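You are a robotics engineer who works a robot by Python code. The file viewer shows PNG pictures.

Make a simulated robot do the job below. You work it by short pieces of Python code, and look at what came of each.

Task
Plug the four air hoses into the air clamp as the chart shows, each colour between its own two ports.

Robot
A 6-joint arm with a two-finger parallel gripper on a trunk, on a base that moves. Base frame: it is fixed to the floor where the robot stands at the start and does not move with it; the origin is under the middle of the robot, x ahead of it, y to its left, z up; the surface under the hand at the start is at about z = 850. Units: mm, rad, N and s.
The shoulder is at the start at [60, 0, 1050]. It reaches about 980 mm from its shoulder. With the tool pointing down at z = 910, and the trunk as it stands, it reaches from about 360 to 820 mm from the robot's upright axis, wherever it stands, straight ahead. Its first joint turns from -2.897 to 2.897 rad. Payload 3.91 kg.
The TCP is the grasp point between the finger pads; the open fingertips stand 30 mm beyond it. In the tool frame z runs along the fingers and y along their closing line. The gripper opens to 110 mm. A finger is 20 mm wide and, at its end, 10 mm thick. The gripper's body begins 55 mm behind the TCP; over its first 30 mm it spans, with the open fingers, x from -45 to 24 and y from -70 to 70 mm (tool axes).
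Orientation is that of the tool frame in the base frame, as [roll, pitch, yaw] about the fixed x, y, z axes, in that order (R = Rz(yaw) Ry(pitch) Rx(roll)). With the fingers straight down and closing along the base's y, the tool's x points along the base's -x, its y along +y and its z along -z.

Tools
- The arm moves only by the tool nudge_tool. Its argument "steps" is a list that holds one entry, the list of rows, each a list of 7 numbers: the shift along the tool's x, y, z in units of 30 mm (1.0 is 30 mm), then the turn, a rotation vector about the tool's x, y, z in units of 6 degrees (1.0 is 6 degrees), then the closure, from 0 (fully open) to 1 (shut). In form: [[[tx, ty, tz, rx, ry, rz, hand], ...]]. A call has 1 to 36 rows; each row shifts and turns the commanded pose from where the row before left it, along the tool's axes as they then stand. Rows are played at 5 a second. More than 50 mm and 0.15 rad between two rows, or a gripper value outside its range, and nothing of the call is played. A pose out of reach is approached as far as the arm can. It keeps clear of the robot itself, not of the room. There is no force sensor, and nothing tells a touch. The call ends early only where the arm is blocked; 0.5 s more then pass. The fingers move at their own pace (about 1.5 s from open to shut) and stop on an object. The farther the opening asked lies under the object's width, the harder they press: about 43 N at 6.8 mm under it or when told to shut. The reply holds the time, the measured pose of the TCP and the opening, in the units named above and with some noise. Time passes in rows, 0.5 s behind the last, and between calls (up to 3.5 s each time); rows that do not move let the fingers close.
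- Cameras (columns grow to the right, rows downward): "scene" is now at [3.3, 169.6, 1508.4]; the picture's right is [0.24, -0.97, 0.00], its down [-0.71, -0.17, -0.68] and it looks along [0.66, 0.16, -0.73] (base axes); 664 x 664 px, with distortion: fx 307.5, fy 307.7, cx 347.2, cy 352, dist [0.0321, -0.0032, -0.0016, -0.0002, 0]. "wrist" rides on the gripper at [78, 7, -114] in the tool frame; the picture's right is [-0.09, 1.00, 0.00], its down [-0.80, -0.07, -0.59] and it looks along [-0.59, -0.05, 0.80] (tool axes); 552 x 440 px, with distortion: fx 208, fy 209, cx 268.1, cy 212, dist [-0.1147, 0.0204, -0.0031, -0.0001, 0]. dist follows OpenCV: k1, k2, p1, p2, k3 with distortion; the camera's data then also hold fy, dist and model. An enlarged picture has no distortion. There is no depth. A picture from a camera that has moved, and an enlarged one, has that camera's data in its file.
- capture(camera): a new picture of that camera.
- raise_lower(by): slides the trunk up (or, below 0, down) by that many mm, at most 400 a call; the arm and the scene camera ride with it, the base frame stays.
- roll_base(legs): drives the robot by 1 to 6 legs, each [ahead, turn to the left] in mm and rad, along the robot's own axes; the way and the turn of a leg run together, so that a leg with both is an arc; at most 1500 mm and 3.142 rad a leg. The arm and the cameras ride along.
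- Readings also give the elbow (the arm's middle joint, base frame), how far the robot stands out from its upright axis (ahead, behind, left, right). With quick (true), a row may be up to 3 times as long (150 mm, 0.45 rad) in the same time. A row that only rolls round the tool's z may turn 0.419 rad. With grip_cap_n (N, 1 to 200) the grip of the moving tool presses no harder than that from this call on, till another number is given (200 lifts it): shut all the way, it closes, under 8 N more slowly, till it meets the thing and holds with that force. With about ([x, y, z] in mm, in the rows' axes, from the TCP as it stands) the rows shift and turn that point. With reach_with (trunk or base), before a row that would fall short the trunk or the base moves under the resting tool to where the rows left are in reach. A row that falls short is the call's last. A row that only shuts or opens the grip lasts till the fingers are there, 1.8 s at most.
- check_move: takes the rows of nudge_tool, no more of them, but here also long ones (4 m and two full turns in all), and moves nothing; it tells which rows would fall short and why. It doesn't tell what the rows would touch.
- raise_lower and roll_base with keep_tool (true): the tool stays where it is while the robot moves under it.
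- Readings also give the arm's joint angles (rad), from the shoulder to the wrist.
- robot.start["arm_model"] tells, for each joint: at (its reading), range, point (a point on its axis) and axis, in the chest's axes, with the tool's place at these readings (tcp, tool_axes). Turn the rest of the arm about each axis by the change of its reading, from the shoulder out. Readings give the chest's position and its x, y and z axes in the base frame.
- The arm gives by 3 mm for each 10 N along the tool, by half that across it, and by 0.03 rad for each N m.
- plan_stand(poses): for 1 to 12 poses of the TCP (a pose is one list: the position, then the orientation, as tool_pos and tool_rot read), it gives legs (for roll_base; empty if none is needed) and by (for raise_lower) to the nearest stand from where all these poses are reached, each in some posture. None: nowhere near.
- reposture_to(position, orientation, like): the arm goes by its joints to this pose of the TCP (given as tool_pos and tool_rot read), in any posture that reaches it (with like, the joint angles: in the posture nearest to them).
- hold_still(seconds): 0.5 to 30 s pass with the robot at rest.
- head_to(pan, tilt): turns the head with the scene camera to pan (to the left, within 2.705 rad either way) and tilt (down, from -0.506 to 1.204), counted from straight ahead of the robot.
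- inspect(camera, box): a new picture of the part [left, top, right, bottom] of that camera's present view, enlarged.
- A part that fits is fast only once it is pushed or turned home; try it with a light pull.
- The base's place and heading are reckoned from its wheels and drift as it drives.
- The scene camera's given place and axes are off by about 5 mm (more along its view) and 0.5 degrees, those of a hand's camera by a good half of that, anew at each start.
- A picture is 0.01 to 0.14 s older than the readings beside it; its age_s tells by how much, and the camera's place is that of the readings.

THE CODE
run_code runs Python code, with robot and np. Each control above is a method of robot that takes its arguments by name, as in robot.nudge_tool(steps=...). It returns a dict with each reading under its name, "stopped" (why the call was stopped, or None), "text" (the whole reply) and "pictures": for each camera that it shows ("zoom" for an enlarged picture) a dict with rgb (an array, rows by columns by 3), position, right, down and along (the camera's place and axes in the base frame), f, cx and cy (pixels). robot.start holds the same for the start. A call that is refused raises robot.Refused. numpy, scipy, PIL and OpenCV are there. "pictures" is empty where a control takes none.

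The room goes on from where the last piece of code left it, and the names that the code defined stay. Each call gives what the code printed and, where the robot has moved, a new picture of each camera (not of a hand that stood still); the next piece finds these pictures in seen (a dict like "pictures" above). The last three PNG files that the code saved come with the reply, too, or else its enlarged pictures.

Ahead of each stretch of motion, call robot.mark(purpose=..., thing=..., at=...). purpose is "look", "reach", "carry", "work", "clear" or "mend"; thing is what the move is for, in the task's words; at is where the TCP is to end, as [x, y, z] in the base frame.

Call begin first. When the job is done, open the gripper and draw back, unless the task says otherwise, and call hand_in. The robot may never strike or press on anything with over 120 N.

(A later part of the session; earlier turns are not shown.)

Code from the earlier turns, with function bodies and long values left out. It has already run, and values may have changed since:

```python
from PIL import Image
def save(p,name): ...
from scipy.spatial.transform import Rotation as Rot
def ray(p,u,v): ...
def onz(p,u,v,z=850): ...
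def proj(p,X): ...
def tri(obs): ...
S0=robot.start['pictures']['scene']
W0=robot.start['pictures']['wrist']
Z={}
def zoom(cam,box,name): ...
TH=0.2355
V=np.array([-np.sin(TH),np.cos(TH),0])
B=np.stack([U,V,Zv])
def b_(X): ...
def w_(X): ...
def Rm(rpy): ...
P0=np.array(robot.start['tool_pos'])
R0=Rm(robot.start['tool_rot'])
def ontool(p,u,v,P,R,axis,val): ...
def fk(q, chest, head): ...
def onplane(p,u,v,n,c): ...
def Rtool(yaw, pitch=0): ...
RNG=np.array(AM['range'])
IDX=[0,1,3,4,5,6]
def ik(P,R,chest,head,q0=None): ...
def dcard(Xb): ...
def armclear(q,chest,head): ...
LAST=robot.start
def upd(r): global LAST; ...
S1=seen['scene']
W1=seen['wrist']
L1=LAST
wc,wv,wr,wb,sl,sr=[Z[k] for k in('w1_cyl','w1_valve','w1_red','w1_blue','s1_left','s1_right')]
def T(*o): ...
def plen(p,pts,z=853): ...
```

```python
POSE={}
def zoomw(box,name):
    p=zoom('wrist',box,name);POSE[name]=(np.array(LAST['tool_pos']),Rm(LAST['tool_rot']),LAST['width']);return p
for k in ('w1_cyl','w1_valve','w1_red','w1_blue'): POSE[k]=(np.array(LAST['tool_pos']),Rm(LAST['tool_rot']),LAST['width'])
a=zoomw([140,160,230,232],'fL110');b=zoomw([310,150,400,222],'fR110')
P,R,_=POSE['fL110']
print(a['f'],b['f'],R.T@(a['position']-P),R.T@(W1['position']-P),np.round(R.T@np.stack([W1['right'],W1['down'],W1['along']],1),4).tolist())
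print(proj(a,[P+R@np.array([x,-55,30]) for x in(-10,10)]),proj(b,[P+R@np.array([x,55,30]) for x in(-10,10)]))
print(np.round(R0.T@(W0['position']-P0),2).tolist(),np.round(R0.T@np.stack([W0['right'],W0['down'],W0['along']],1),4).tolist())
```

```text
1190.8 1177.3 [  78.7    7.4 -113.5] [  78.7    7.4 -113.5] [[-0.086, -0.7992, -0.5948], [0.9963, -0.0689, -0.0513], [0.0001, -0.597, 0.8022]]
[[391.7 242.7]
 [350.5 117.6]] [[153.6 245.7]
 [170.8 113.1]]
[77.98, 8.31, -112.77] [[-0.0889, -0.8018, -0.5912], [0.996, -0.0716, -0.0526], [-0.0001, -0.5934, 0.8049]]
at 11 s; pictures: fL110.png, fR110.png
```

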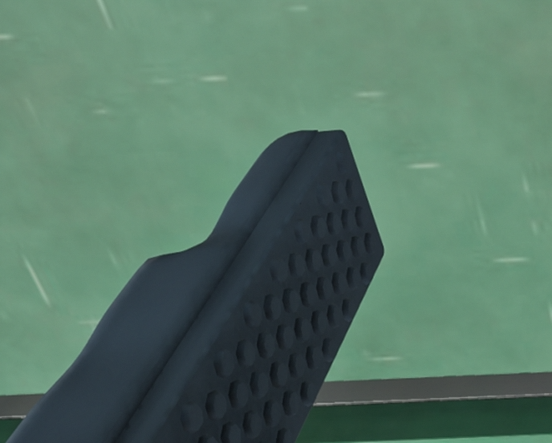

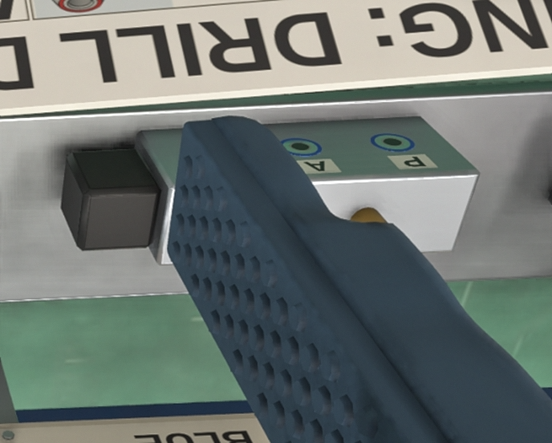

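```python
for i in range(5):
    r=robot.capture(camera='wrist');p=r['pictures']['wrist']
    print(r.get('time_s'),r.get('tool_pos'),r.get('tool_rot'),r.get('width'),p['position'].tolist(),p['along'].tolist(),p['right'].tolist())
print(r.keys());print(r['text'])
print(W1['position'].tolist(),W1['along'].tolist(),Z['fL110']['position'].tolist())
```

```text
None None None None [477.6, 322.8, 1428.8] [0.5887, 0.0988, -0.8022] [-0.1647, 0.9864, 0.0005]
None None None None [477.6, 322.8, 1428.8] [0.5887, 0.0988, -0.8022] [-0.1647, 0.9864, 0.0005]
None None None None [477.6, 322.8, 1428.8] [0.5887, 0.0988, -0.8022] [-0.1647, 0.9864, 0.0005]
None None None None [477.6, 322.8, 1428.8] [0.5887, 0.0988, -0.8022] [-0.1647, 0.9864, 0.0005]
None None None None [477.6, 322.8, 1428.8] [0.5887, 0.0988, -0.8022] [-0.1647, 0.9864, 0.0005]
dict_keys(['stopped', 'text', 'taken', 'pictures'])
taken
[477.6, 322.8, 1428.8] [0.5887, 0.0988, -0.8022] [477.6, 322.8, 1428.8]
at 11 s; pictures: none, as the robot has not moved
```

```python
from scipy.spatial.transform import Slerp
from scipy.interpolate import CubicSpline, PchipInterpolator
CMD=dict(P=np.array(LAST['tool_pos'],float),R=Rm(LAST['tool_rot']),c=0.0)
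def cl(w): return float(np.clip(1-w/110.,0,1))
def Rb(yaw_deg,pitch_deg=0): return Rtool(TH+np.radians(yaw_deg),np.radians(pitch_deg))
def plan(wps,vmax=38,wmax=0.125,acc=11,vend=None,start=None):
    """wps: list of (P base, R, closure). Smooth path through them, eased at both ends -> list of poses"""
    s0=start or CMD
    Ps=np.array([s0['P']]+[w[0] for w in wps],float);Rs=Rot.from_matrix([s0['R']]+[w[1] for w in wps]);cs=np.array([s0['c']]+[w[2] for w in wps])
    k=vmax/wmax
    d=np.maximum(np.maximum(np.linalg.norm(np.diff(Ps,axis=0),axis=1),k*(Rs[:-1].inv()*Rs[1:]).magnitude()),1e-3)
    s=np.r_[0,np.cumsum(d)]
    fP=PchipInterpolator(s,Ps@B.T) if len(s)>2 else (lambda x:np.stack([np.interp(x,s,(Ps@B.T)[:,i]) for i in range(3)],-1))
    fR=Slerp(s,Rs);ss=np.linspace(0,s[-1],1500);PP=fP(ss)@B;RR=fR(ss)
    dd=np.maximum(np.linalg.norm(np.diff(PP,axis=0),axis=1),k*(RR[:-1].inv()*RR[1:]).magnitude())+1e-9
    L=np.r_[0,np.cumsum(dd)]
    v=np.minimum(vmax,np.sqrt(2*acc*np.minimum(L+0.15,(L[-1]-L)*(1 if vend is None else vend)+0.15)))
    t=np.r_[0,np.cumsum(dd/(0.5*(v[1:]+v[:-1])))]
    n=max(1,int(np.ceil(t[-1])));sn=np.clip(np.interp(np.linspace(0,t[-1],n+1)[1:],t,ss),0,s[-1])
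    return [(p,r,float(c)) for p,r,c in zip(fP(sn)@B,fR(sn).as_matrix(),np.interp(sn,s,cs))]
def torows(poses,start=None):
    s0=start or CMD;P,R=s0['P'],s0['R'];rows=[]
    for p,r,c in poses:
        rows.append([float(x) for x in np.r_[R.T@(p-P)/30,np.degrees(Rot.from_matrix(R.T@r).as_rotvec())/6,np.clip(c,0,1)]]);P,R=p,r
    return rows
LOG=[]
def play(poses,**kw):
    n=len(poses);nc=int(np.ceil(n/36));m=int(np.ceil(n/nc))
    for i in range(0,n,m):
        part=poses[i:i+m];r=robot.nudge_tool(steps=[torows(part)],**kw)
        CMD.update(P=part[-1][0].copy(),R=part[-1][1].copy(),c=part[-1][2]);upd(r)
        dP=B@(np.array(r['tool_pos'])-CMD['P']);dR=Rot.from_matrix(CMD['R'].T@Rm(r['tool_rot'])).as_rotvec()
        print('   rows',len(part),'meas-cmd',np.round(dP,1).tolist(),np.round(dR,4).tolist());LOG.append((r,dict(CMD)))
        if r['stopped']: print(r['text']);break
    return r
def check(poses):
    q=np.array(LAST['joint angles']);ch=np.array(LAST['chest position']);h=LAST['robot x, y, heading'][2];out=[]
    for p,r,c in poses:
        q,e=ik(p,r,ch,h,q);f,cam=armclear(q,ch,h)
        body=dcard(np.array([p+r@np.array([x,y,z]) for x in(-45,24) for y in(-70,0,70) for z in(-55,-105)]+[p+r@np.array([0,0,30])])@B.T).min()
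        out.append([e,f,cam,body,np.min(np.minimum(q-RNG[:,0],RNG[:,1]-q)[IDX])])
    out=np.array(out);print('n',len(poses),'ik err',out[:,0].max().round(1),'card clearance forearm axis/cam/body',out[:,1:4].min(0),'joint margin',out[:,4].min().round(2),'q end',q.round(2).tolist())
    return out
CARD=dict(u0=528,z0=850,u1=684,z1=1110,v0=158,v1=590)
G=np.array([513,-77.6,857.]);Rg=Rb(-104.6,-6)
def tcp_for(Xb,R,dz=23.): return w_(Xb)-R[:,2]*dz
ps=plan([(w_((545,20,1160)),Rb(-65,-4),cl(50)),(tcp_for(G+[0,0,95],Rg),Rg,cl(32))])
check(ps);print(robot.check_move(steps=[torows(ps)])['text'])
robot.mark(purpose='reach',thing='red hose, first plug',at=tcp_for(G,Rg).tolist())
r=play(ps)
```

```text
n 19 ik err 0.0 card clearance forearm axis/cam/body [310.  177.  163.4] joint margin 0.17 q end [0.78, 0.46, 0.0, 2.38, 0.26, 0.36, 0.81]
every row is in reach
t 15.4 stopped None tcp(b) [513.8 -81.  975.9] rpy [3.141, -0.107, 1.548] w 35.9 q [0.792, 0.459, 0.0, 2.381, 0.267, 0.367, 0.798] chest(b) [ 191.8  147.3 1179.6] base [156.5, 185.2, 0.248]
   rows 19 meas-cmd [1.4, -1.1, 1.0] [-0.001, 0.0023, 0.0035]
at 15 s; pictures: scene, wrist
```

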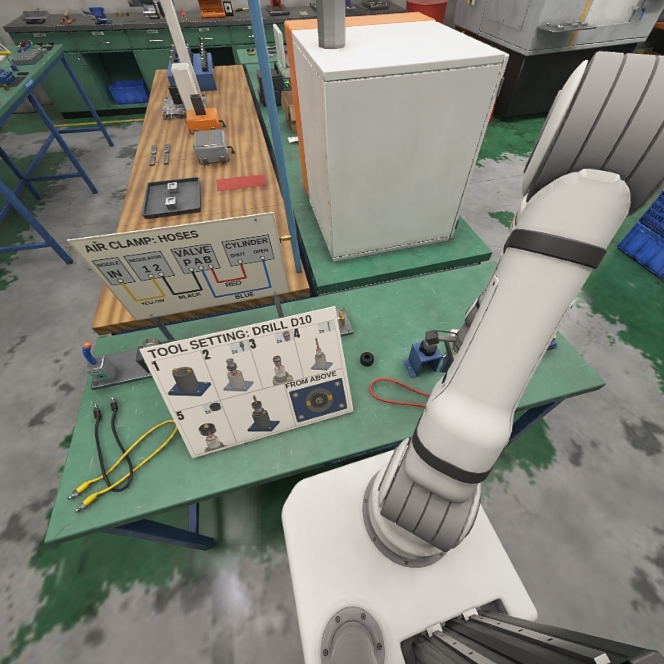

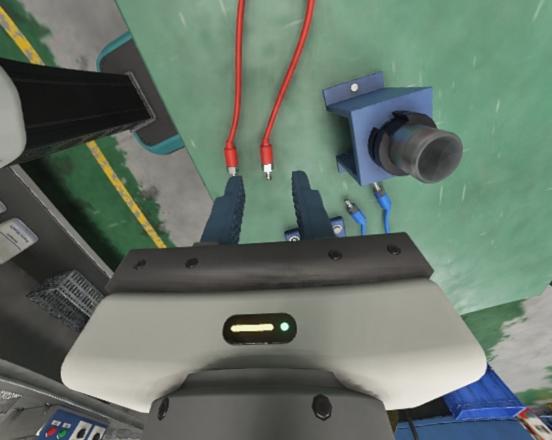

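```python
W2=seen['wrist'];L2=LAST
def camrel(p,L=None):
    L=L or LAST;P=np.array(L['tool_pos']);R=Rm(L['tool_rot'])
    C=np.stack([p['right'],p['down'],p['along']],1)
    return np.round(R.T@(p['position']-P),2).tolist(),np.round(Rot.from_matrix(R.T@C).as_rotvec(),4).tolist()
print(camrel(W0,robot.start),camrel(W1,L1),camrel(W2),sep='\n')
a=zoomw([220,125,312,199],'w2_plug');b=zoomw([195,160,285,232],'fL32');c=zoomw([260,155,350,227],'fR32')
print(a['f'],proj(a,[w_((505.3,-108.2,857)),w_((516.2,-66.4,857))]))
```

```text
([77.98, 8.31, -112.77], [-0.4808, -0.5253, 1.5981])
([78.66, 7.38, -113.5], [-0.4845, -0.5282, 1.5944])
([78.35, 6.17, -113.68], [-0.4817, -0.524, 1.5937])
1218.3 [[300.8 329.2]
 [282.3 117.7]]
at 15 s; pictures: w2_plug.png, fL32.png, fR32.png
```

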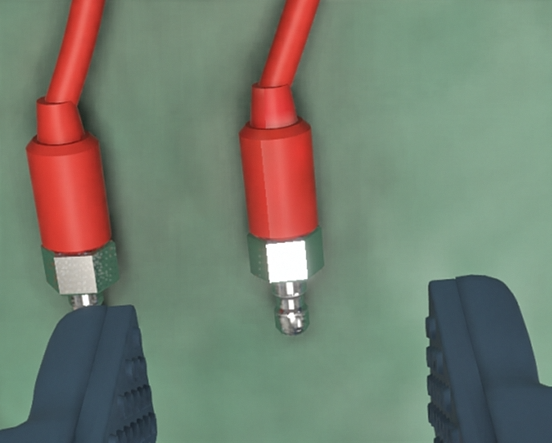

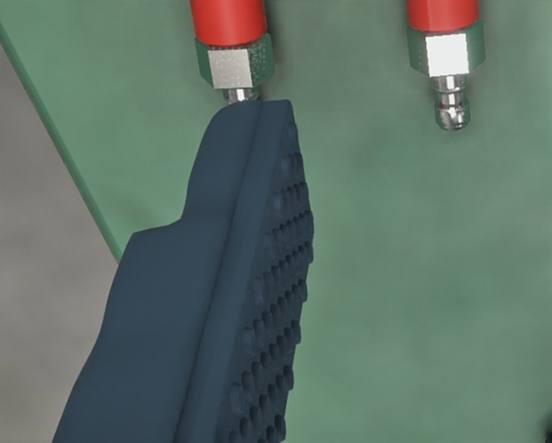

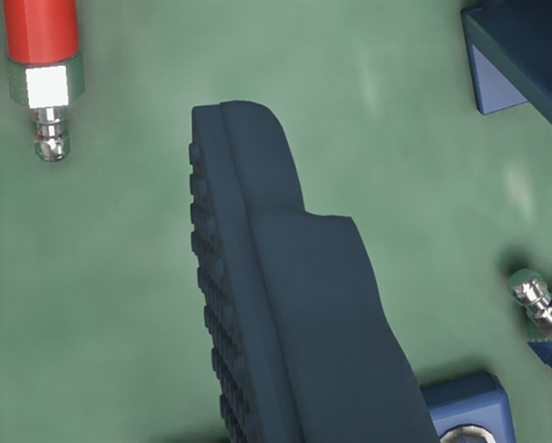

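```python
def Cm(p): return np.stack([p['right'],p['down'],p['along']],1)
def camray(p,u,v,full):
    o,d=ray(p,u,v);return Cm(full).T@d
RC=Rot.from_rotvec([-0.4823,-0.5258,1.5954]).as_matrix();TC=np.array([78.3,7.2,-113.4])
for n,k,full,(u,v) in [('L110 tip','fL110',W1,(344,130)),('L110 seam','fL110',W1,(318,130)),('L110 step','fL110',W1,(148,259)),('L110 far','fL110',W1,(384,252)),('R110 tip','fR110',W1,(184,122)),('R110 seam','fR110',W1,(210,119)),('R110 step','fR110',W1,(391,223)),('R110 far','fR110',W1,(168,250)),('L32 tip','fL32',W2,(290,100)),('L32 seam','fL32',W2,(261,100)),('L32 step','fL32',W2,(133,233)),('R32 tip','fR32',W2,(193,107)),('R32 seam','fR32',W2,(220,102)),('R32 step','fR32',W2,(351,217))]:
    d=RC@camray(Z[k],u,v,full);zz=3 if 'step' in n else 30
    print(n,np.round(TC+d*(zz-TC[2])/d[2],2).tolist())
a=Z['w2_plug']
for z in (852,857,862):
    print(z,[b_(onz(a,*q,z)) for q in [(292,333),(275,130),(240,135),(311,131)]])
print('tri stand bolt',T((Z['w1_red'],275,323),(W2,354.3,87.3)),'sleeve end',T((Z['w1_red'],193,174),(a,275,130)),'tip',T((Z['w1_red'],136,161),(a,292,333)))
```

```text
L110 tip [8.54, -56.41, 30.0]
L110 seam [8.85, -59.89, 30.0]
L110 step [7.16, -72.42, 3.0]
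L110 far [-11.12, -56.53, 30.0]
R110 tip [8.78, 56.66, 30.0]
R110 seam [8.91, 59.99, 30.0]
R110 step [7.5, 72.05, 3.0]
R110 far [-10.62, 56.86, 30.0]
L32 tip [8.57, -19.0, 30.0]
L32 seam [8.89, -22.64, 30.0]
L32 step [7.25, -33.86, 3.0]
R32 tip [8.66, 19.27, 30.0]
R32 seam [9.05, 22.65, 30.0]
R32 step [7.38, 33.74, 3.0]
852 [array([ 502.6, -110.2,  852. ]), array([513.6, -69.1, 852. ]), array([506.8, -67.7, 852. ]), array([520.2, -71.7, 852. ])]
857 [array([ 503.3, -108.4,  857. ]), array([514.1, -68.1, 857. ]), array([507.4, -66.7, 857. ]), array([520.6, -70.6, 857. ])]
862 [array([ 504. , -106.5,  862. ]), array([514.6, -67.1, 862. ]), array([508. , -65.7, 862. ]), array([520.9, -69.5, 862. ])]
tri stand bolt (array([623.1, -41.3, 853.6]), [0.7, 0.7]) sleeve end (array([515.2, -67.7, 858. ]), [1.0, 1.0]) tip (array([ 504.7, -106.3,  861.5]), [0.9, 0.9])
at 15 s; pictures: none, as the robot has not moved
```

```python
G=np.array([511.0,-78.7,857.]);Rg=Rb(-105,-6)
ps=plan([(tcp_for(G,Rg,24.5),Rg,cl(30))],vmax=28,acc=7)
q=np.array(LAST['joint angles']);ch=np.array(LAST['chest position']);h=LAST['robot x, y, heading'][2]
for p,r_,c in ps:
    q,e=ik(p,r_,ch,h,q);print(b_(p),q.round(2).tolist(),round(e,1))
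print(robot.check_move(steps=[torows(ps)])['text'])
```

```text
[512.3 -80.  970. ] [0.79, 0.47, 0.0, 2.38, 0.27, 0.35, 0.8] 0.0
[512.  -80.1 958.4] [0.79, 0.51, 0.0, 2.38, 0.3, 0.32, 0.77] 0.0
[511.6 -80.4 939.9] [0.79, 0.56, 0.0, 2.38, 0.35, 0.27, 0.72] 0.0
[511.1 -80.7 916.3] [0.79, 0.63, 0.0, 2.37, 0.44, 0.21, 0.62] 0.0
[510.7 -81.  897.9] [0.79, 0.68, 0.0, 2.36, 0.55, 0.18, 0.51] 0.0
[510.4 -81.1 886.2] [0.79, 0.72, 0.0, 2.35, 0.63, 0.15, 0.42] 0.0
[510.3 -81.2 881.4] [0.79, 0.73, 0.0, 2.35, 0.68, 0.15, 0.38] 0.0
every row is in reach
at 15 s; pictures: scene, wrist
```

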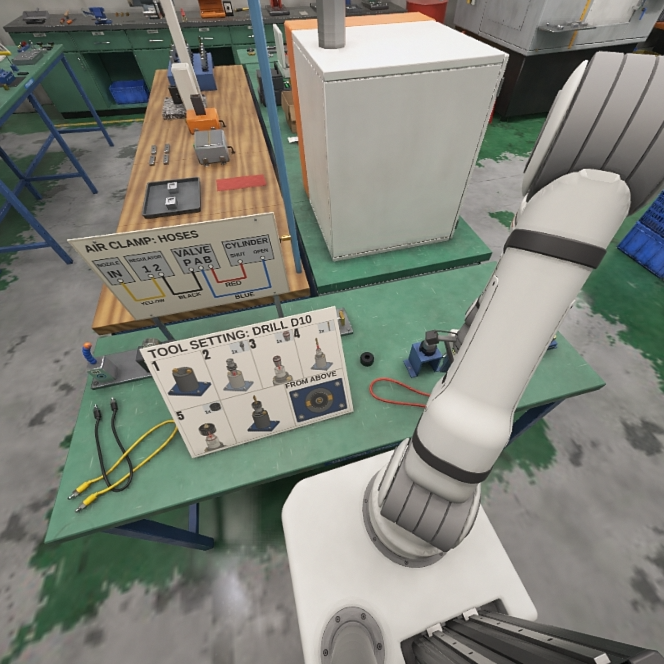

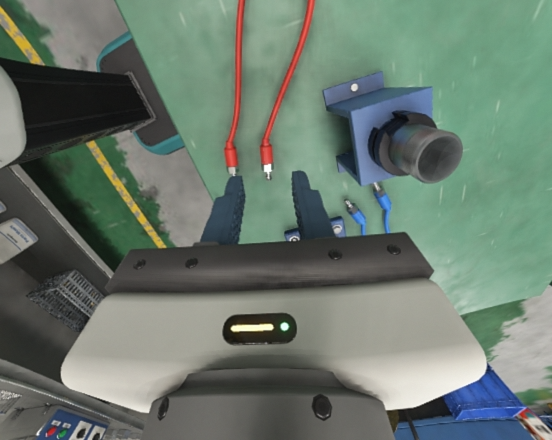

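```python
print(camrel(seen['wrist']), seen['wrist']['position'], W2['position'])
r=play(ps)
```

```text
([78.35, 6.17, -113.68], [-0.4817, -0.524, 1.5937]) [ 526.1  106.7 1097.3] [ 526.1  106.7 1097.3]
t 17.3 stopped None tcp(b) [511.2 -81.9 883.1] rpy [-3.14, -0.101, 1.541] w 30.0 q [0.794, 0.73, 0.0, 2.349, 0.665, 0.143, 0.398] chest(b) [ 191.7  147.3 1179.6] base [156.5, 185.2, 0.248]
   rows 7 meas-cmd [0.9, -0.8, 1.7] [0.0012, -0.0037, 0.0035]
at 17 s; pictures: scene, wrist
```

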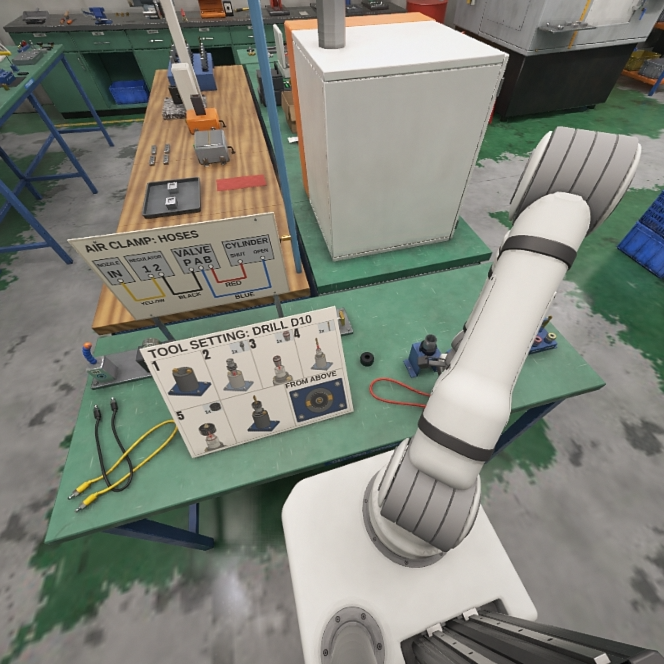

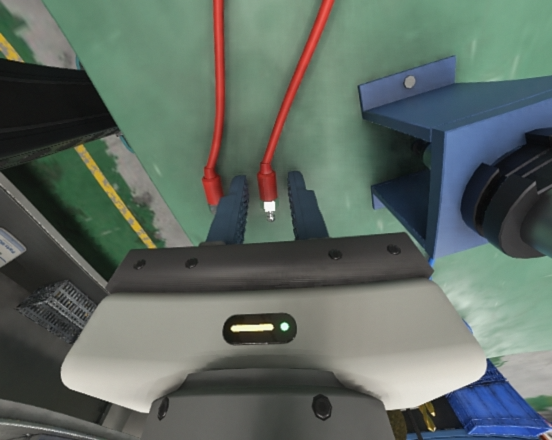

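```python
W3=seen['wrist'];L3=LAST
print(camrel(W3))
PB=[222,155,314,229]
a=zoomw(PB,'w3_plug');print(a['f'],a['cx'],a['cy'],a['along'],W3['along'])
def big(name,box,s=3,out='big.png'):
    im=Image.fromarray(Z[name]['rgb'].astype(np.uint8)).crop(box);im.resize((im.width*s,im.height*s),Image.BICUBIC).save(out)
b=zoomw([370,50,462,124],'w3_bolt')
```

```text
([79.62, 6.3, -111.95], [-0.4813, -0.5256, 1.5973])
1231.6 276.5 340.6 [-0.1 -0.5 -0.9] [-0.1 -0.5 -0.9]
at 17 s; pictures: w3_plug.png, w3_bolt.png
```

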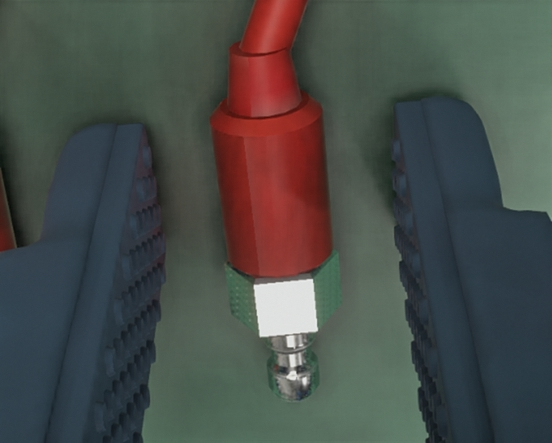

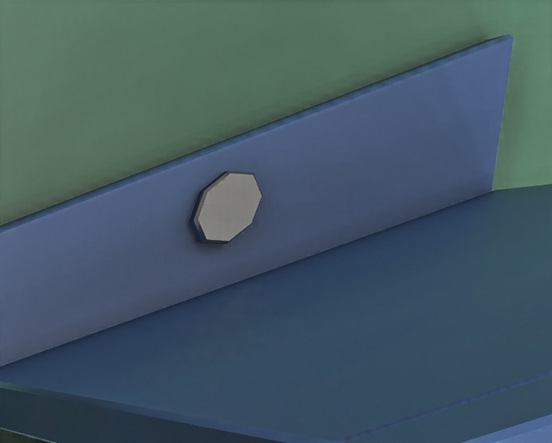

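```python
def camcmd(p,C_=None):
    C_=C_ or CMD;return np.round(C_['R'].T@(p['position']-C_['P']),2).tolist(),np.round(Rot.from_matrix(C_['R'].T@Cm(p)).as_rotvec(),4).tolist()
print(camcmd(W3),camcmd(W2,LOG[0][1]))
a2,a3=Z['w2_plug'],Z['w3_plug']
for n,p2,p3 in [('hex rear L',(266,244),(254,284)),('hex rear R',(304,241),(313,279)),('hex front L',(269,282),(259,337)),('hex front R',(307,279),(317,332)),('sleeve L',(240,135),(211,121)),('sleeve R',(311,131),(322,110))]:
    X,e=tri([(a2,*p2),(a3,*p3)]);print(n,b_(X),e,'tool',CMD['R'].T@(X-CMD['P']))
print('bolt',T((W2,354.3,87.3),(Z['w3_bolt'],231,206)))
```

```text
([79.68, 7.74, -113.43], [-0.4827, -0.5304, 1.5996]) ([77.47, 7.95, -114.96], [-0.4799, -0.5226, 1.5977])
hex rear L [505.1 -87.5 860.7] [0.1, 0.1] tool [-9.6 -3.4 19.8]
hex rear R [512.5 -89.6 860.3] [0.0, 0.0] tool [-9.7  4.2 20.1]
hex front L [503.1 -94.9 861.4] [0.1, 0.1] tool [-17.1  -3.5  18.3]
hex front R [510.5 -97.  860.9] [0.1, 0.1] tool [-17.3   4.2  18.7]
sleeve L [506.7 -67.4 853.1] [0.2, 0.2] tool [ 9.3 -7.  29.4]
sleeve R [519.9 -72.4 848.4] [0.1, 0.1] tool [ 7.4  7.  33.9]
bolt (array([621. , -40.2, 857.8]), [0.3, 0.3])
at 17 s; pictures: none, as the robot has not moved
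```

```python
P=CMD['P'].copy();R=CMD['R'].copy();c=CMD['c']
P2=P+np.array([0,0,-3.0])
r=play([(P+np.array([0,0,-2.]),R,c),(P2,R,c),(P2,R,1.0),(P2,R,1.0)])
a=zoomw(PB,'r1_grip')
```

```text
t 19.0 stopped None tcp(b) [511.1 -80.7 881.2] rpy [-3.141, -0.103, 1.549] w 13.2 q [0.792, 0.733, 0.0, 2.351, 0.691, 0.14, 0.365] chest(b) [ 192.3  148.  1180.4] base [156.5, 185.2, 0.248]
   rows 4 meas-cmd [0.7, 0.5, 2.8] [0.0011, -0.0017, -0.0045]
at 19 s; pictures: scene, wrist, r1_grip.png
```

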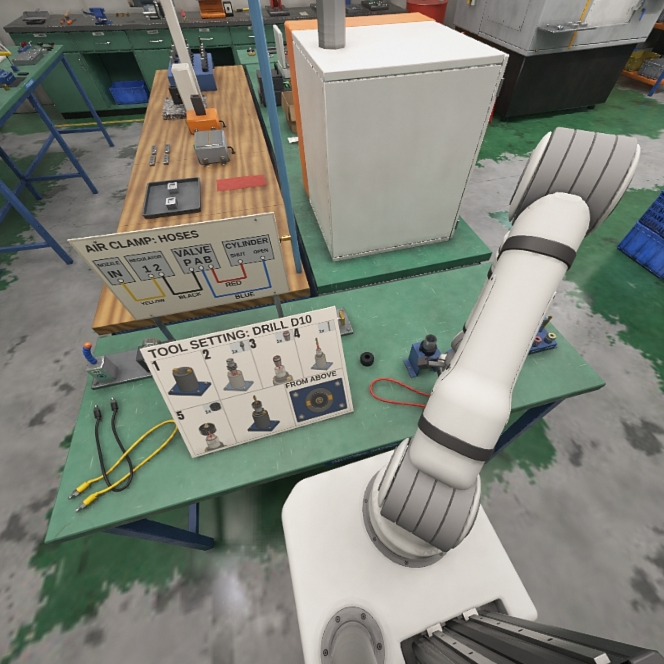

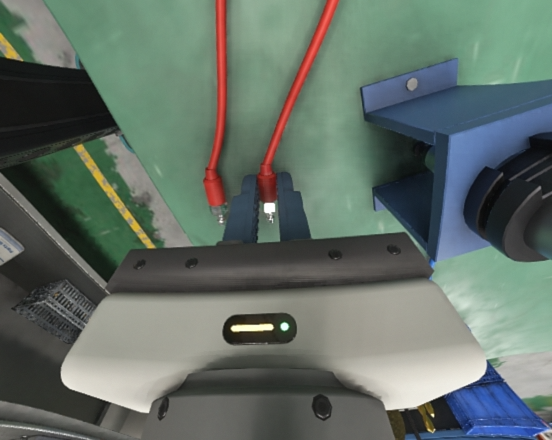

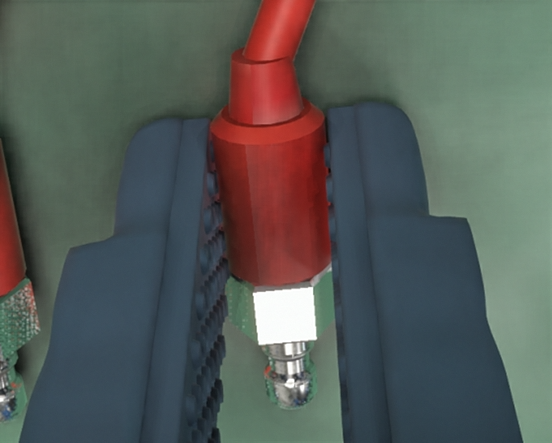

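```python
robot.mark(purpose='carry',thing='red hose, first plug to CYLINDER SHUT',at=w_((795,266,912)).tolist())
ps=plan([(w_((510,-78,960)),Rb(-105,-6),1),(w_((500,-62,1240)),Rb(-85,-6),1),(w_((535,-45,1355)),Rb(-65,-6),1),(w_((650,-25,1365)),Rb(-40,-6),1),(w_((795,-55,1335)),Rb(-10,-6),1)],vmax=40,acc=9)
check(ps);print(robot.check_move(steps=[torows(ps)[:36]])['text'])
r=play(ps)
```

```text
n 25 ik err 0.0 card clearance forearm axis/cam/body [296. 160. 229.] joint margin 0.17 q end [0.37, 0.52, 0.0, 1.08, -0.02, 1.65, -0.18]
every row is in reach
t 25.3 stopped None tcp(b) [ 795.1  -54.9 1337.4] rpy [-3.14, -0.103, -3.083] w 13.2 q [0.37, 0.511, 0.0, 1.08, -0.017, 1.651, -0.178] chest(b) [ 192.8  147.9 1180.3] base [156.5, 185.2, 0.248]
   rows 25 meas-cmd [0.1, 0.1, 2.4] [0.0013, -0.0017, 0.0024]
at 25 s; pictures: scene, wrist
```

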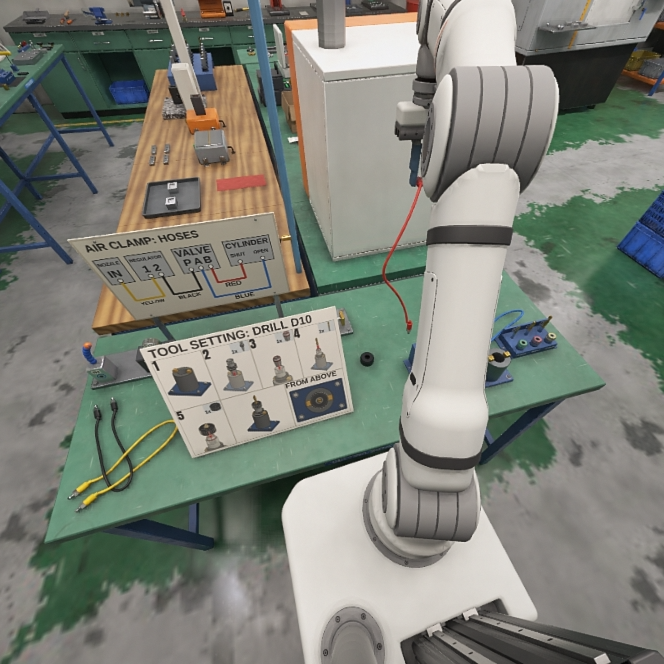

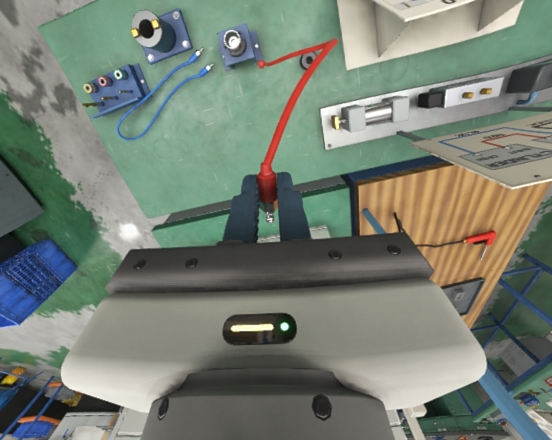

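```python
S4=seen['scene'];W4=seen['wrist'];L4=LAST
zoom('scene',[320,160,500,340],'s4_hose')
zoomw([320,0,552,170],'w4_card')
zoomw([210,10,350,120],'w4_hose')
```

```text
at 30 s; pictures: s4_hose.png, w4_card.png, w4_hose.png
```

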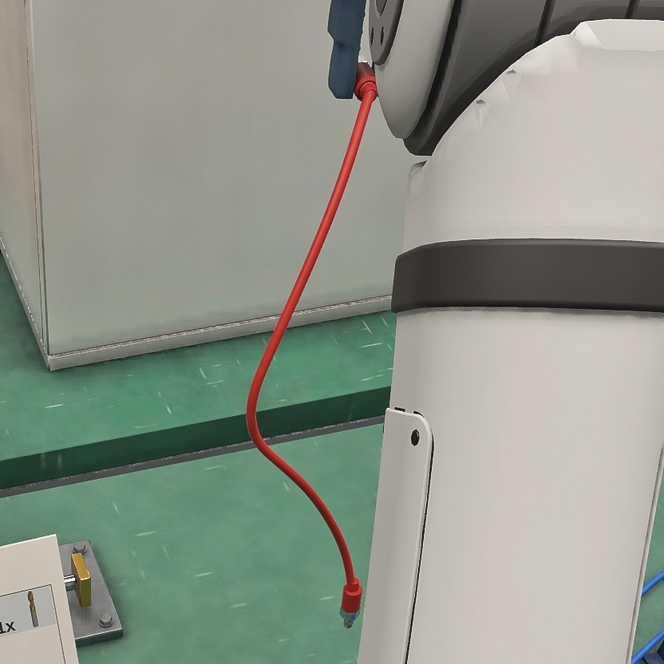

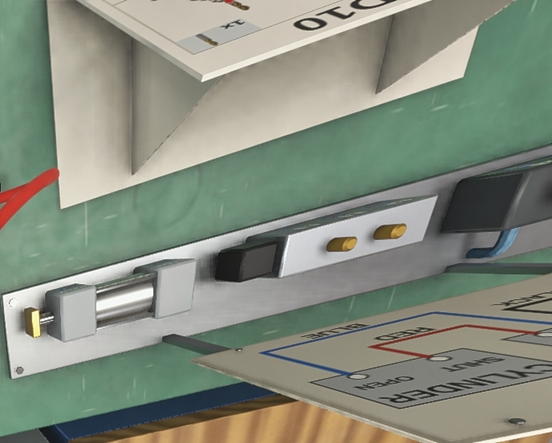

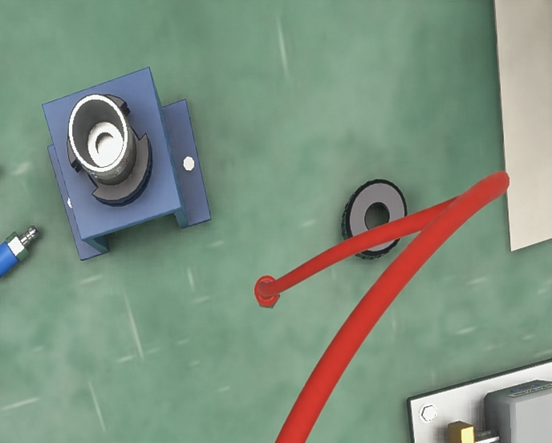

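```python
s4,w4c,w4h=Z['s4_hose'],Z['w4_card'],Z['w4_hose']
print('plug2 rear',T((s4,353,582),(w4h,267,290)),'bend',T((s4,252,425),(w4h,503,182)))
print('foot corners',b_(onz(w4c,61,209,853)),b_(onz(w4c,463,77,853)))
print('gusset feet',b_(onz(w4c,133,174,853)),b_(onz(w4c,377,94,853)))
print('cardTR',T((w4c,201,80),(Z['w1_cyl'],120,182)))
g1=b_(onz(w4c,133,174,853));g2=b_(onz(w4c,377,94,853))
print('gusset edge',b_(onplane(w4c,220,81,V,g1[1])),b_(onplane(w4c,478,26,V,g2[1])),b_(onplane(w4c,515,2,V,g2[1])))
print('boltFR',T((w4c,12,302),(Z['w1_cyl'],62,199)),'boltBR',T((w4c,19,370),(Z['w1_cyl'],80,313)))
print('nut',T((w4h,378,210),(Z['w1_red'],413,390)),'holder',T((w4h,99,131),(Z['w1_red'],154,358)),'stand bolt',T((w4h,188,163),(Z['w1_red'],275,323)))
print('valve top corner',T((w4c,437,196),(Z['fR110'],478,175)),'cyl top',T((w4c,196,259),(Z['w1_cyl'],361,222)))
print('chart bolt',T((w4c,239,350),(Z['w1_cyl'],391,415)),'chart corner',T((w4c,191,360),(Z['w1_cyl'],316,409)))
a=zoomw(PB,'r1_hang')
```

```text
plug2 rear (array([693.2, -37.5, 995.9]), [29.8, 29.8]) bend (array([ 698.6,   45.9, 1160.2]), [18.2, 18.2])
foot corners [727.  165.2 853. ] [722.4 585.1 853. ]
gusset feet [715.1 248.7 853. ] [713.2 501.5 853. ]
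cardTR (array([ 685.8,  164.1, 1115.3]), [0.3, 0.3])
gusset edge [674.8 248.7 995.7] [689.7 501.5 933.4] [683.8 501.5 956.1]
boltFR (array([812.7,  93.3, 863.3]), [0.6, 0.6]) boltBR (array([903.5,  92.2, 863.4]), [0.5, 0.5])
nut (array([682.3,  74.1, 877.5]), [0.8, 0.8]) holder (array([620.7, -80.1, 983.5]), [0.1, 0.1]) stand bolt (array([622.7, -40.3, 857.8]), [0.5, 0.5])
valve top corner (array([819.7, 523.1, 925.1]), [0.3, 0.3]) cyl top (array([813. , 284.1, 924.3]), [1.6, 1.6])
chart bolt (array([904.2, 294.3, 996.9]), [0.5, 0.5]) chart corner (array([904.9, 250.8, 987.4]), [1.2, 1.2])
at 33 s; pictures: r1_hang.png
```

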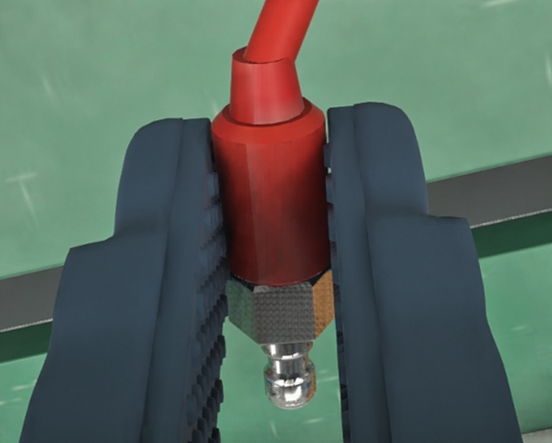

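```python
CARD=dict(u0=531,z0=850,u1=686,z1=1115,v0=164,v1=590)
ps=plan([(w_((862,-98,1262)),Rb(-8,-6),1),(w_((838,5,1200)),Rb(-4,-6),1),(w_((808,110,1112)),Rb(0,-6),1),(w_((802,185,1025)),Rb(0,-6),1)],vmax=30,acc=8)
check(ps);print(robot.check_move(steps=[torows(ps)[:36]])['text'])
r=play(ps)
```

```text
n 20 ik err 0.0 card clearance forearm axis/cam/body [178.   31.   98.8] joint margin 0.33 q end [-0.05, 0.69, 0.0, 1.67, 0.01, 0.89, 0.06]
every row is in reach
t 38.8 stopped None tcp(b) [ 803.2  185.3 1026.1] rpy [-3.138, -0.102, -2.904] w 13.2 q [-0.049, 0.689, 0.0, 1.663, 0.003, 0.89, 0.061] chest(b) [ 192.7  147.7 1179.8] base [156.5, 185.2, 0.248]
   rows 20 meas-cmd [1.2, 0.3, 1.1] [0.0038, -0.0027, -0.0021]
at 39 s; pictures: scene, wrist
```

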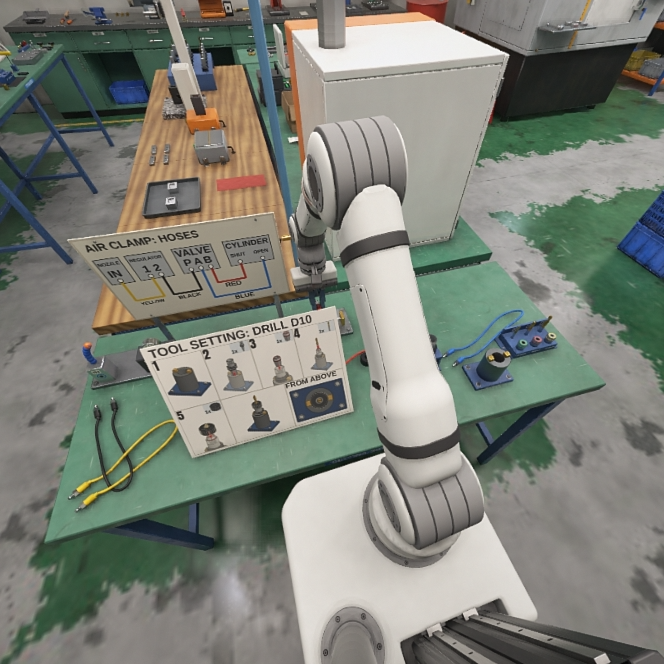

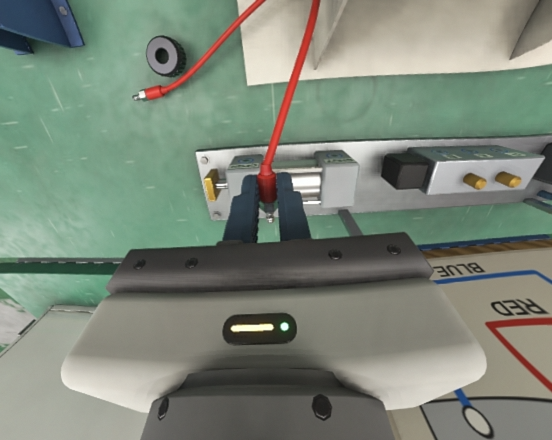

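```python
W5=seen['wrist'];L5=LAST;C5=dict(CMD)
print(camcmd(W5),camrel(W5))
zoomw([290,125,382,199],'w5_shut');zoomw([190,125,282,199],'w5_open');zoomw([110,0,290,120],'w5_nut')
zoomw([400,120,552,210],'w5_valve')
print('nut',b_(onz(W5,162.5,52,877.5)))
```

```text
([79.05, 7.86, -113.96], [-0.4817, -0.5295, 1.5919]) ([79.81, 7.29, -112.99], [-0.4819, -0.5251, 1.5956])
nut [681.   76.5 877.5]
at 39 s; pictures: w5_open.png, w5_nut.png, w5_valve.png
```

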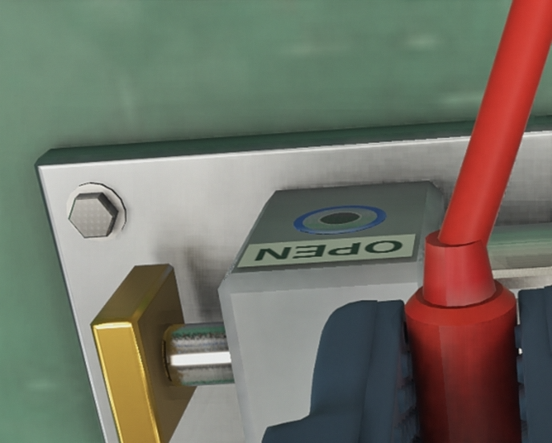

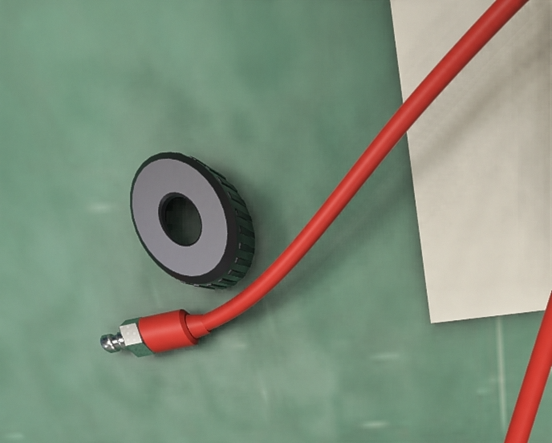

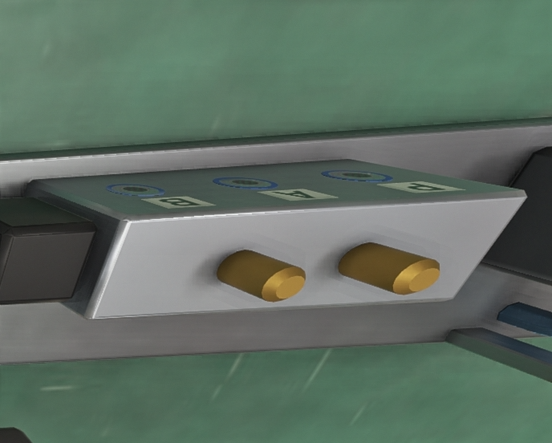

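```python
save(Z['w5_shut'],'v.png')
print('OPEN',T((Z['w5_open'],340,219),(Z['w1_cyl'],153,210)))
print('A',T((Z['w5_valve'],245,183),(Z['fR110'],301,147)),'P',T((Z['w5_valve'],356,176),(Z['fR110'],392,142)))
print('bolt',T((Z['w5_open'],92,215),(Z['w4_card'],12,302),(Z['w1_cyl'],62,199)))
```

```text
OPEN (array([806.9, 156.7, 900. ]), [0.2, 0.2])
A (array([814.3, 450.6, 894.1]), [1.0, 1.0]) P (array([814.8, 495. , 894.2]), [0.9, 0.9])
bolt (array([812.2,  93.1, 864.2]), [0.7, 0.4, 0.9])
at 39 s; pictures: v.png
```

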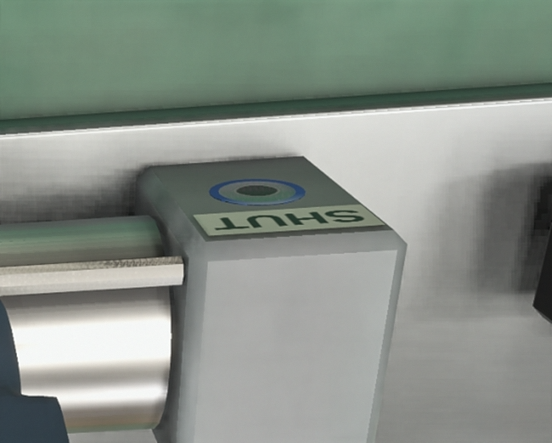

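```python
S5=seen['scene']
zoom('scene',[280,235,360,315],'s5_hand')
im=Image.fromarray(S0['rgb'].astype(np.uint8)).crop((520,80,640,200)).resize((720,720),Image.BICUBIC);im.save('a.png')
im=Image.fromarray(S1['rgb'].astype(np.uint8)).crop((270,155,370,270)).resize((700,805),Image.BICUBIC);im.save('b.png')
```

```text
at 39 s; pictures: s5_hand.png, a.png, b.png
```

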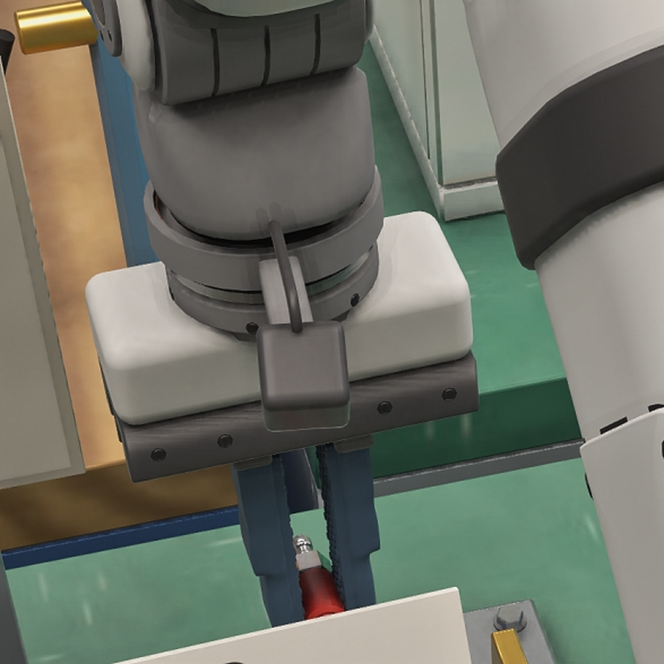

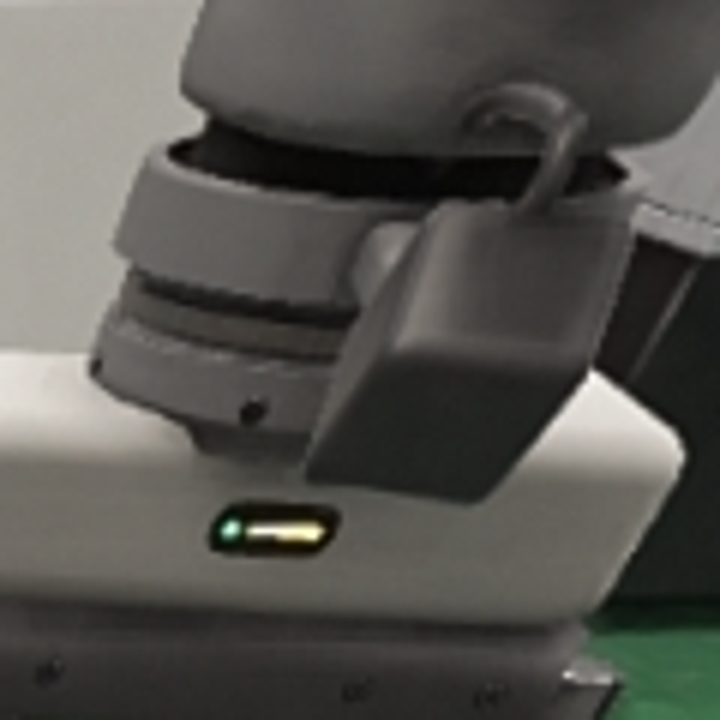

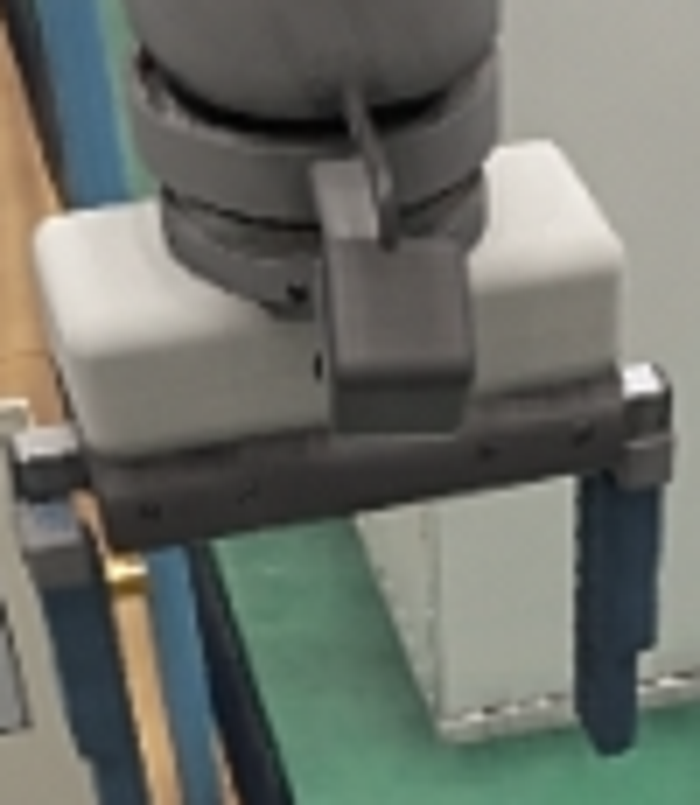

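```python
def totool(p,P,R):
    q=dict(p);q['position']=R.T@(p['position']-P)
    for k in('right','down','along'):q[k]=R.T@p[k]
    return q
t0=totool(S0,P0,R0);t5=totool(Z['s5_hand'],np.array(L5['tool_pos']),Rm(L5['tool_rot']))
f0=lambda x,y:(520+(x+.5)/6-.5,80+(y+.5)/6-.5)
for n,a,b in [('outer edge mid',(492,362),(306,400)),('front bottom mid',(392,492),(308,429)),('top back mid',(540,208),(299,324)),('screw L',(50,670),(158,455)),('screw R',(490,695),(449,394)),('ring screw',(252,410),(251,327))]:
    print(n,tri([(t0,*f0(*a)),(t5,*b)]))
print('finger step L',ontool(Z['s5_hand'],247,575,np.array(L5['tool_pos']),Rm(L5['tool_rot']),0,8))
wt=totool(W5,np.array(L5['tool_pos']),Rm(L5['tool_rot']))
print('screws wrist+scene',tri([(wt,395,250),(t5,158,455)]),tri([(wt,139,264),(t5,449,394)]))
```

```text
outer edge mid (array([ 112.5,    9.8, -126.4]), [1.4, 1.4])
front bottom mid (array([ 102.1,    9.2, -109.6]), [1.8, 1.8])
top back mid (array([  95.3,    6.7, -138.3]), [1.5, 1.5])
screw L (array([ 66.5,  40.4, -78.4]), [7.3, 7.3])
screw R (array([ 37.9, -44.3, -64.5]), [2.2, 2.2])
ring screw (array([  44. ,   13.2, -105. ]), [1.3, 1.3])
finger step L [ 8.  20.8 15.2]
screws wrist+scene (array([ 29.6,  45. , -62.6]), [5.5, 5.5]) (array([ 23.4, -49.3, -57.9]), [4.8, 4.8])
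at 39 s; pictures: none, as the robot has not moved
```

```python
print('SHUT',T((Z['w5_shut'],257,190),(Z['w1_cyl'],326,203)))
HOUS=np.array([[x,y,z] for x,z in[(102,-123),(90,-105),(84,-140),(96,-114),(93,-132)] for y in(-7,21)],float)
def dpanel(Xb):
    Xb=np.atleast_2d(Xb).copy();Xb[:,0]+=np.clip(Xb[:,1]-164,0,420)*0.022;return dcard(Xb)
def dgus(Xb):
    Xb=np.atleast_2d(Xb);out=[]
    for v,u in((249,716),(501.5,714)):
        a=np.array([u,853.]);e=np.array([-59.,211.]);t=np.clip(((Xb[:,[0,2]]-a)@e)/(e@e),0,1);q=a+t[:,None]*e
        out.append(np.sqrt(((Xb[:,[0,2]]-q)**2).sum(1)+(Xb[:,1]-v)**2))
    return np.min(out,0)
BOXES=dict(cyl=(807,870,135,290,850,926),valve=(811,870,380,525,850,927),plate=(797,920,80,850,850,862),chart=(900,915,245,710,980,1260),reg=(812,885,595,710,850,950),noz=(812,870,775,830,850,928))
def dbox(Xb,b):
    lo=np.array(b[0::2]);hi=np.array(b[1::2]);return np.linalg.norm(np.maximum(np.maximum(lo-Xb,Xb-hi),0),axis=1)
TIP=np.array([-29.5,0,22.]);
def check(poses,held=True):
    q=np.array(LAST['joint angles']);ch=np.array(LAST['chest position']);h=LAST['robot x, y, heading'][2];out=[]
    for p,r,c in poses:
        q,e=ik(p,r,ch,h,q);o,_,_,_=fk(q,ch,h)
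        seg=lambda a,b:np.linspace(a,b,20)@B.T
        fore=min(dpanel(seg(o[3],o[4])).min(),dpanel(seg(o[4],o[5])).min(),dpanel(seg(o[5],p-r[:,2]*110)).min())
        H=(p+HOUS@r.T)@B.T;cam=min(dpanel(H).min(),dgus(H).min())
        w=max(110*(1-c),14)/2
        Bd=(p+np.array([[x,y,z] for x in(-45,-10,24) for y in np.linspace(-1,1,5)*max(62,w+18) for z in(-55,-105)])@r.T)@B.T
        F=(p+np.array([[x,y,z] for x in(-10,10) for y in(-w-10,w+10) for z in(-30,0,15,30)]+([list(TIP),[-18,0,30],[-18,0,16]] if held else []))@r.T)@B.T
        Wr=np.array([o[5],o[6]])@B.T
        out.append([e,fore,cam,min(dpanel(Bd).min(),dgus(Bd).min(),dgus(F).min(),dpanel(F).min()),min(dbox(Bd,b).min() for b in BOXES.values()),min(dbox(F,b).min() for b in BOXES.values()),dbox(Wr,BOXES['chart']).min(),np.min(np.minimum(q-RNG[:,0],RNG[:,1]-q)[IDX])])
    out=np.array(out);m=out.min(0)
    print(f'n {len(poses)} ik {out[:,0].max():.1f} | card: forearm axis {m[1]:.0f} cam {m[2]:.0f} body {m[3]:.0f} | fixture: body {m[4]:.0f} fingers/plug {m[5]:.0f} wrist axis-chart {m[6]:.0f} | joint margin {m[7]:.2f} q end {q.round(2).tolist()}')
    return out
RI=Rb(0,-6)
ps=plan([(w_((792,232,985)),RI,1),(w_((776,258,950)),RI,1),(w_((768,264,922)),RI,1)],vmax=22,acc=7)
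o=check(ps)
r=play(ps)
W6=seen.get('wrist')
zoomw([222,165,314,239],'w6_c')
```

```text
SHUT (array([808.2, 263.9, 901.9]), [0.8, 0.8])
n 10 ik 0.0 | card: forearm axis 96 cam 17 body 48 | fixture: body 43 fingers/plug 4 wrist axis-chart 86 | joint margin 0.81 q end [-0.2, 0.84, 0.0, 1.75, 0.04, 0.66, 0.18]
t 41.3 stopped None tcp(b) [769.1 264.4 922.8] rpy [-3.139, -0.103, -2.903] w 13.2 q [-0.197, 0.836, 0.0, 1.747, 0.028, 0.661, 0.187] chest(b) [ 192.8  147.7 1179.9] base [156.5, 185.2, 0.248]
   rows 10 meas-cmd [1.1, 0.4, 0.8] [0.0029, -0.0017, -0.0031]
at 41 s; pictures: scene, wrist, w6_c.png
```

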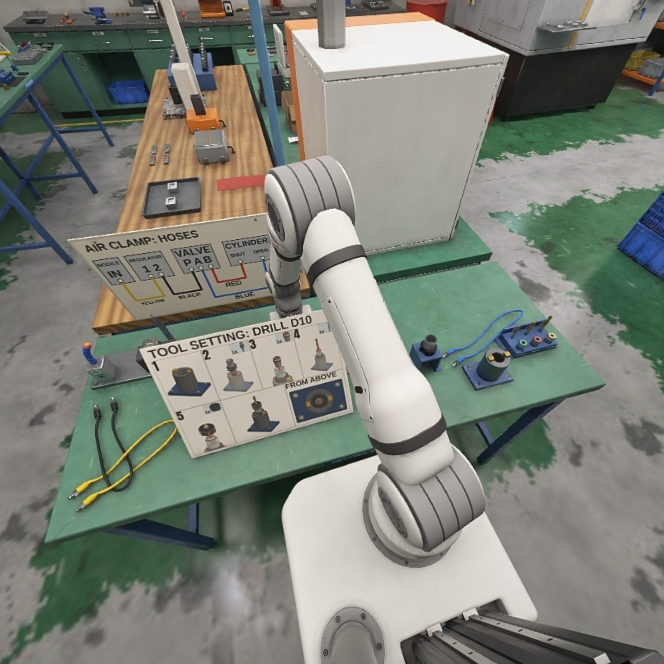

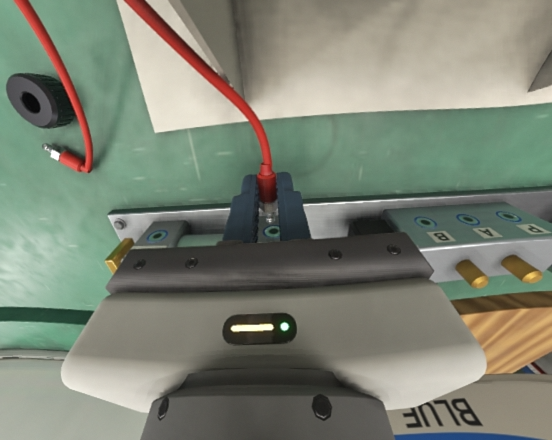

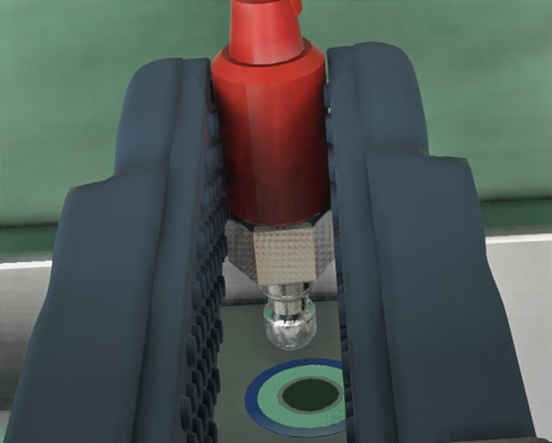

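```python
W6=seen['wrist'];L6=LAST;C6=dict(CMD)
print(camcmd(W6),camrel(W6))
zoomw([100,190,192,264],'w6_open');zoomw([400,190,552,290],'w6_valve');zoomw([0,50,180,190],'w6_nut')
```

```text
([76.45, 7.68, -113.33], [-0.4816, -0.5306, 1.5934]) ([77.27, 7.15, -112.57], [-0.4818, -0.528, 1.5976])
at 41 s; pictures: w6_open.png, w6_valve.png, w6_nut.png
```

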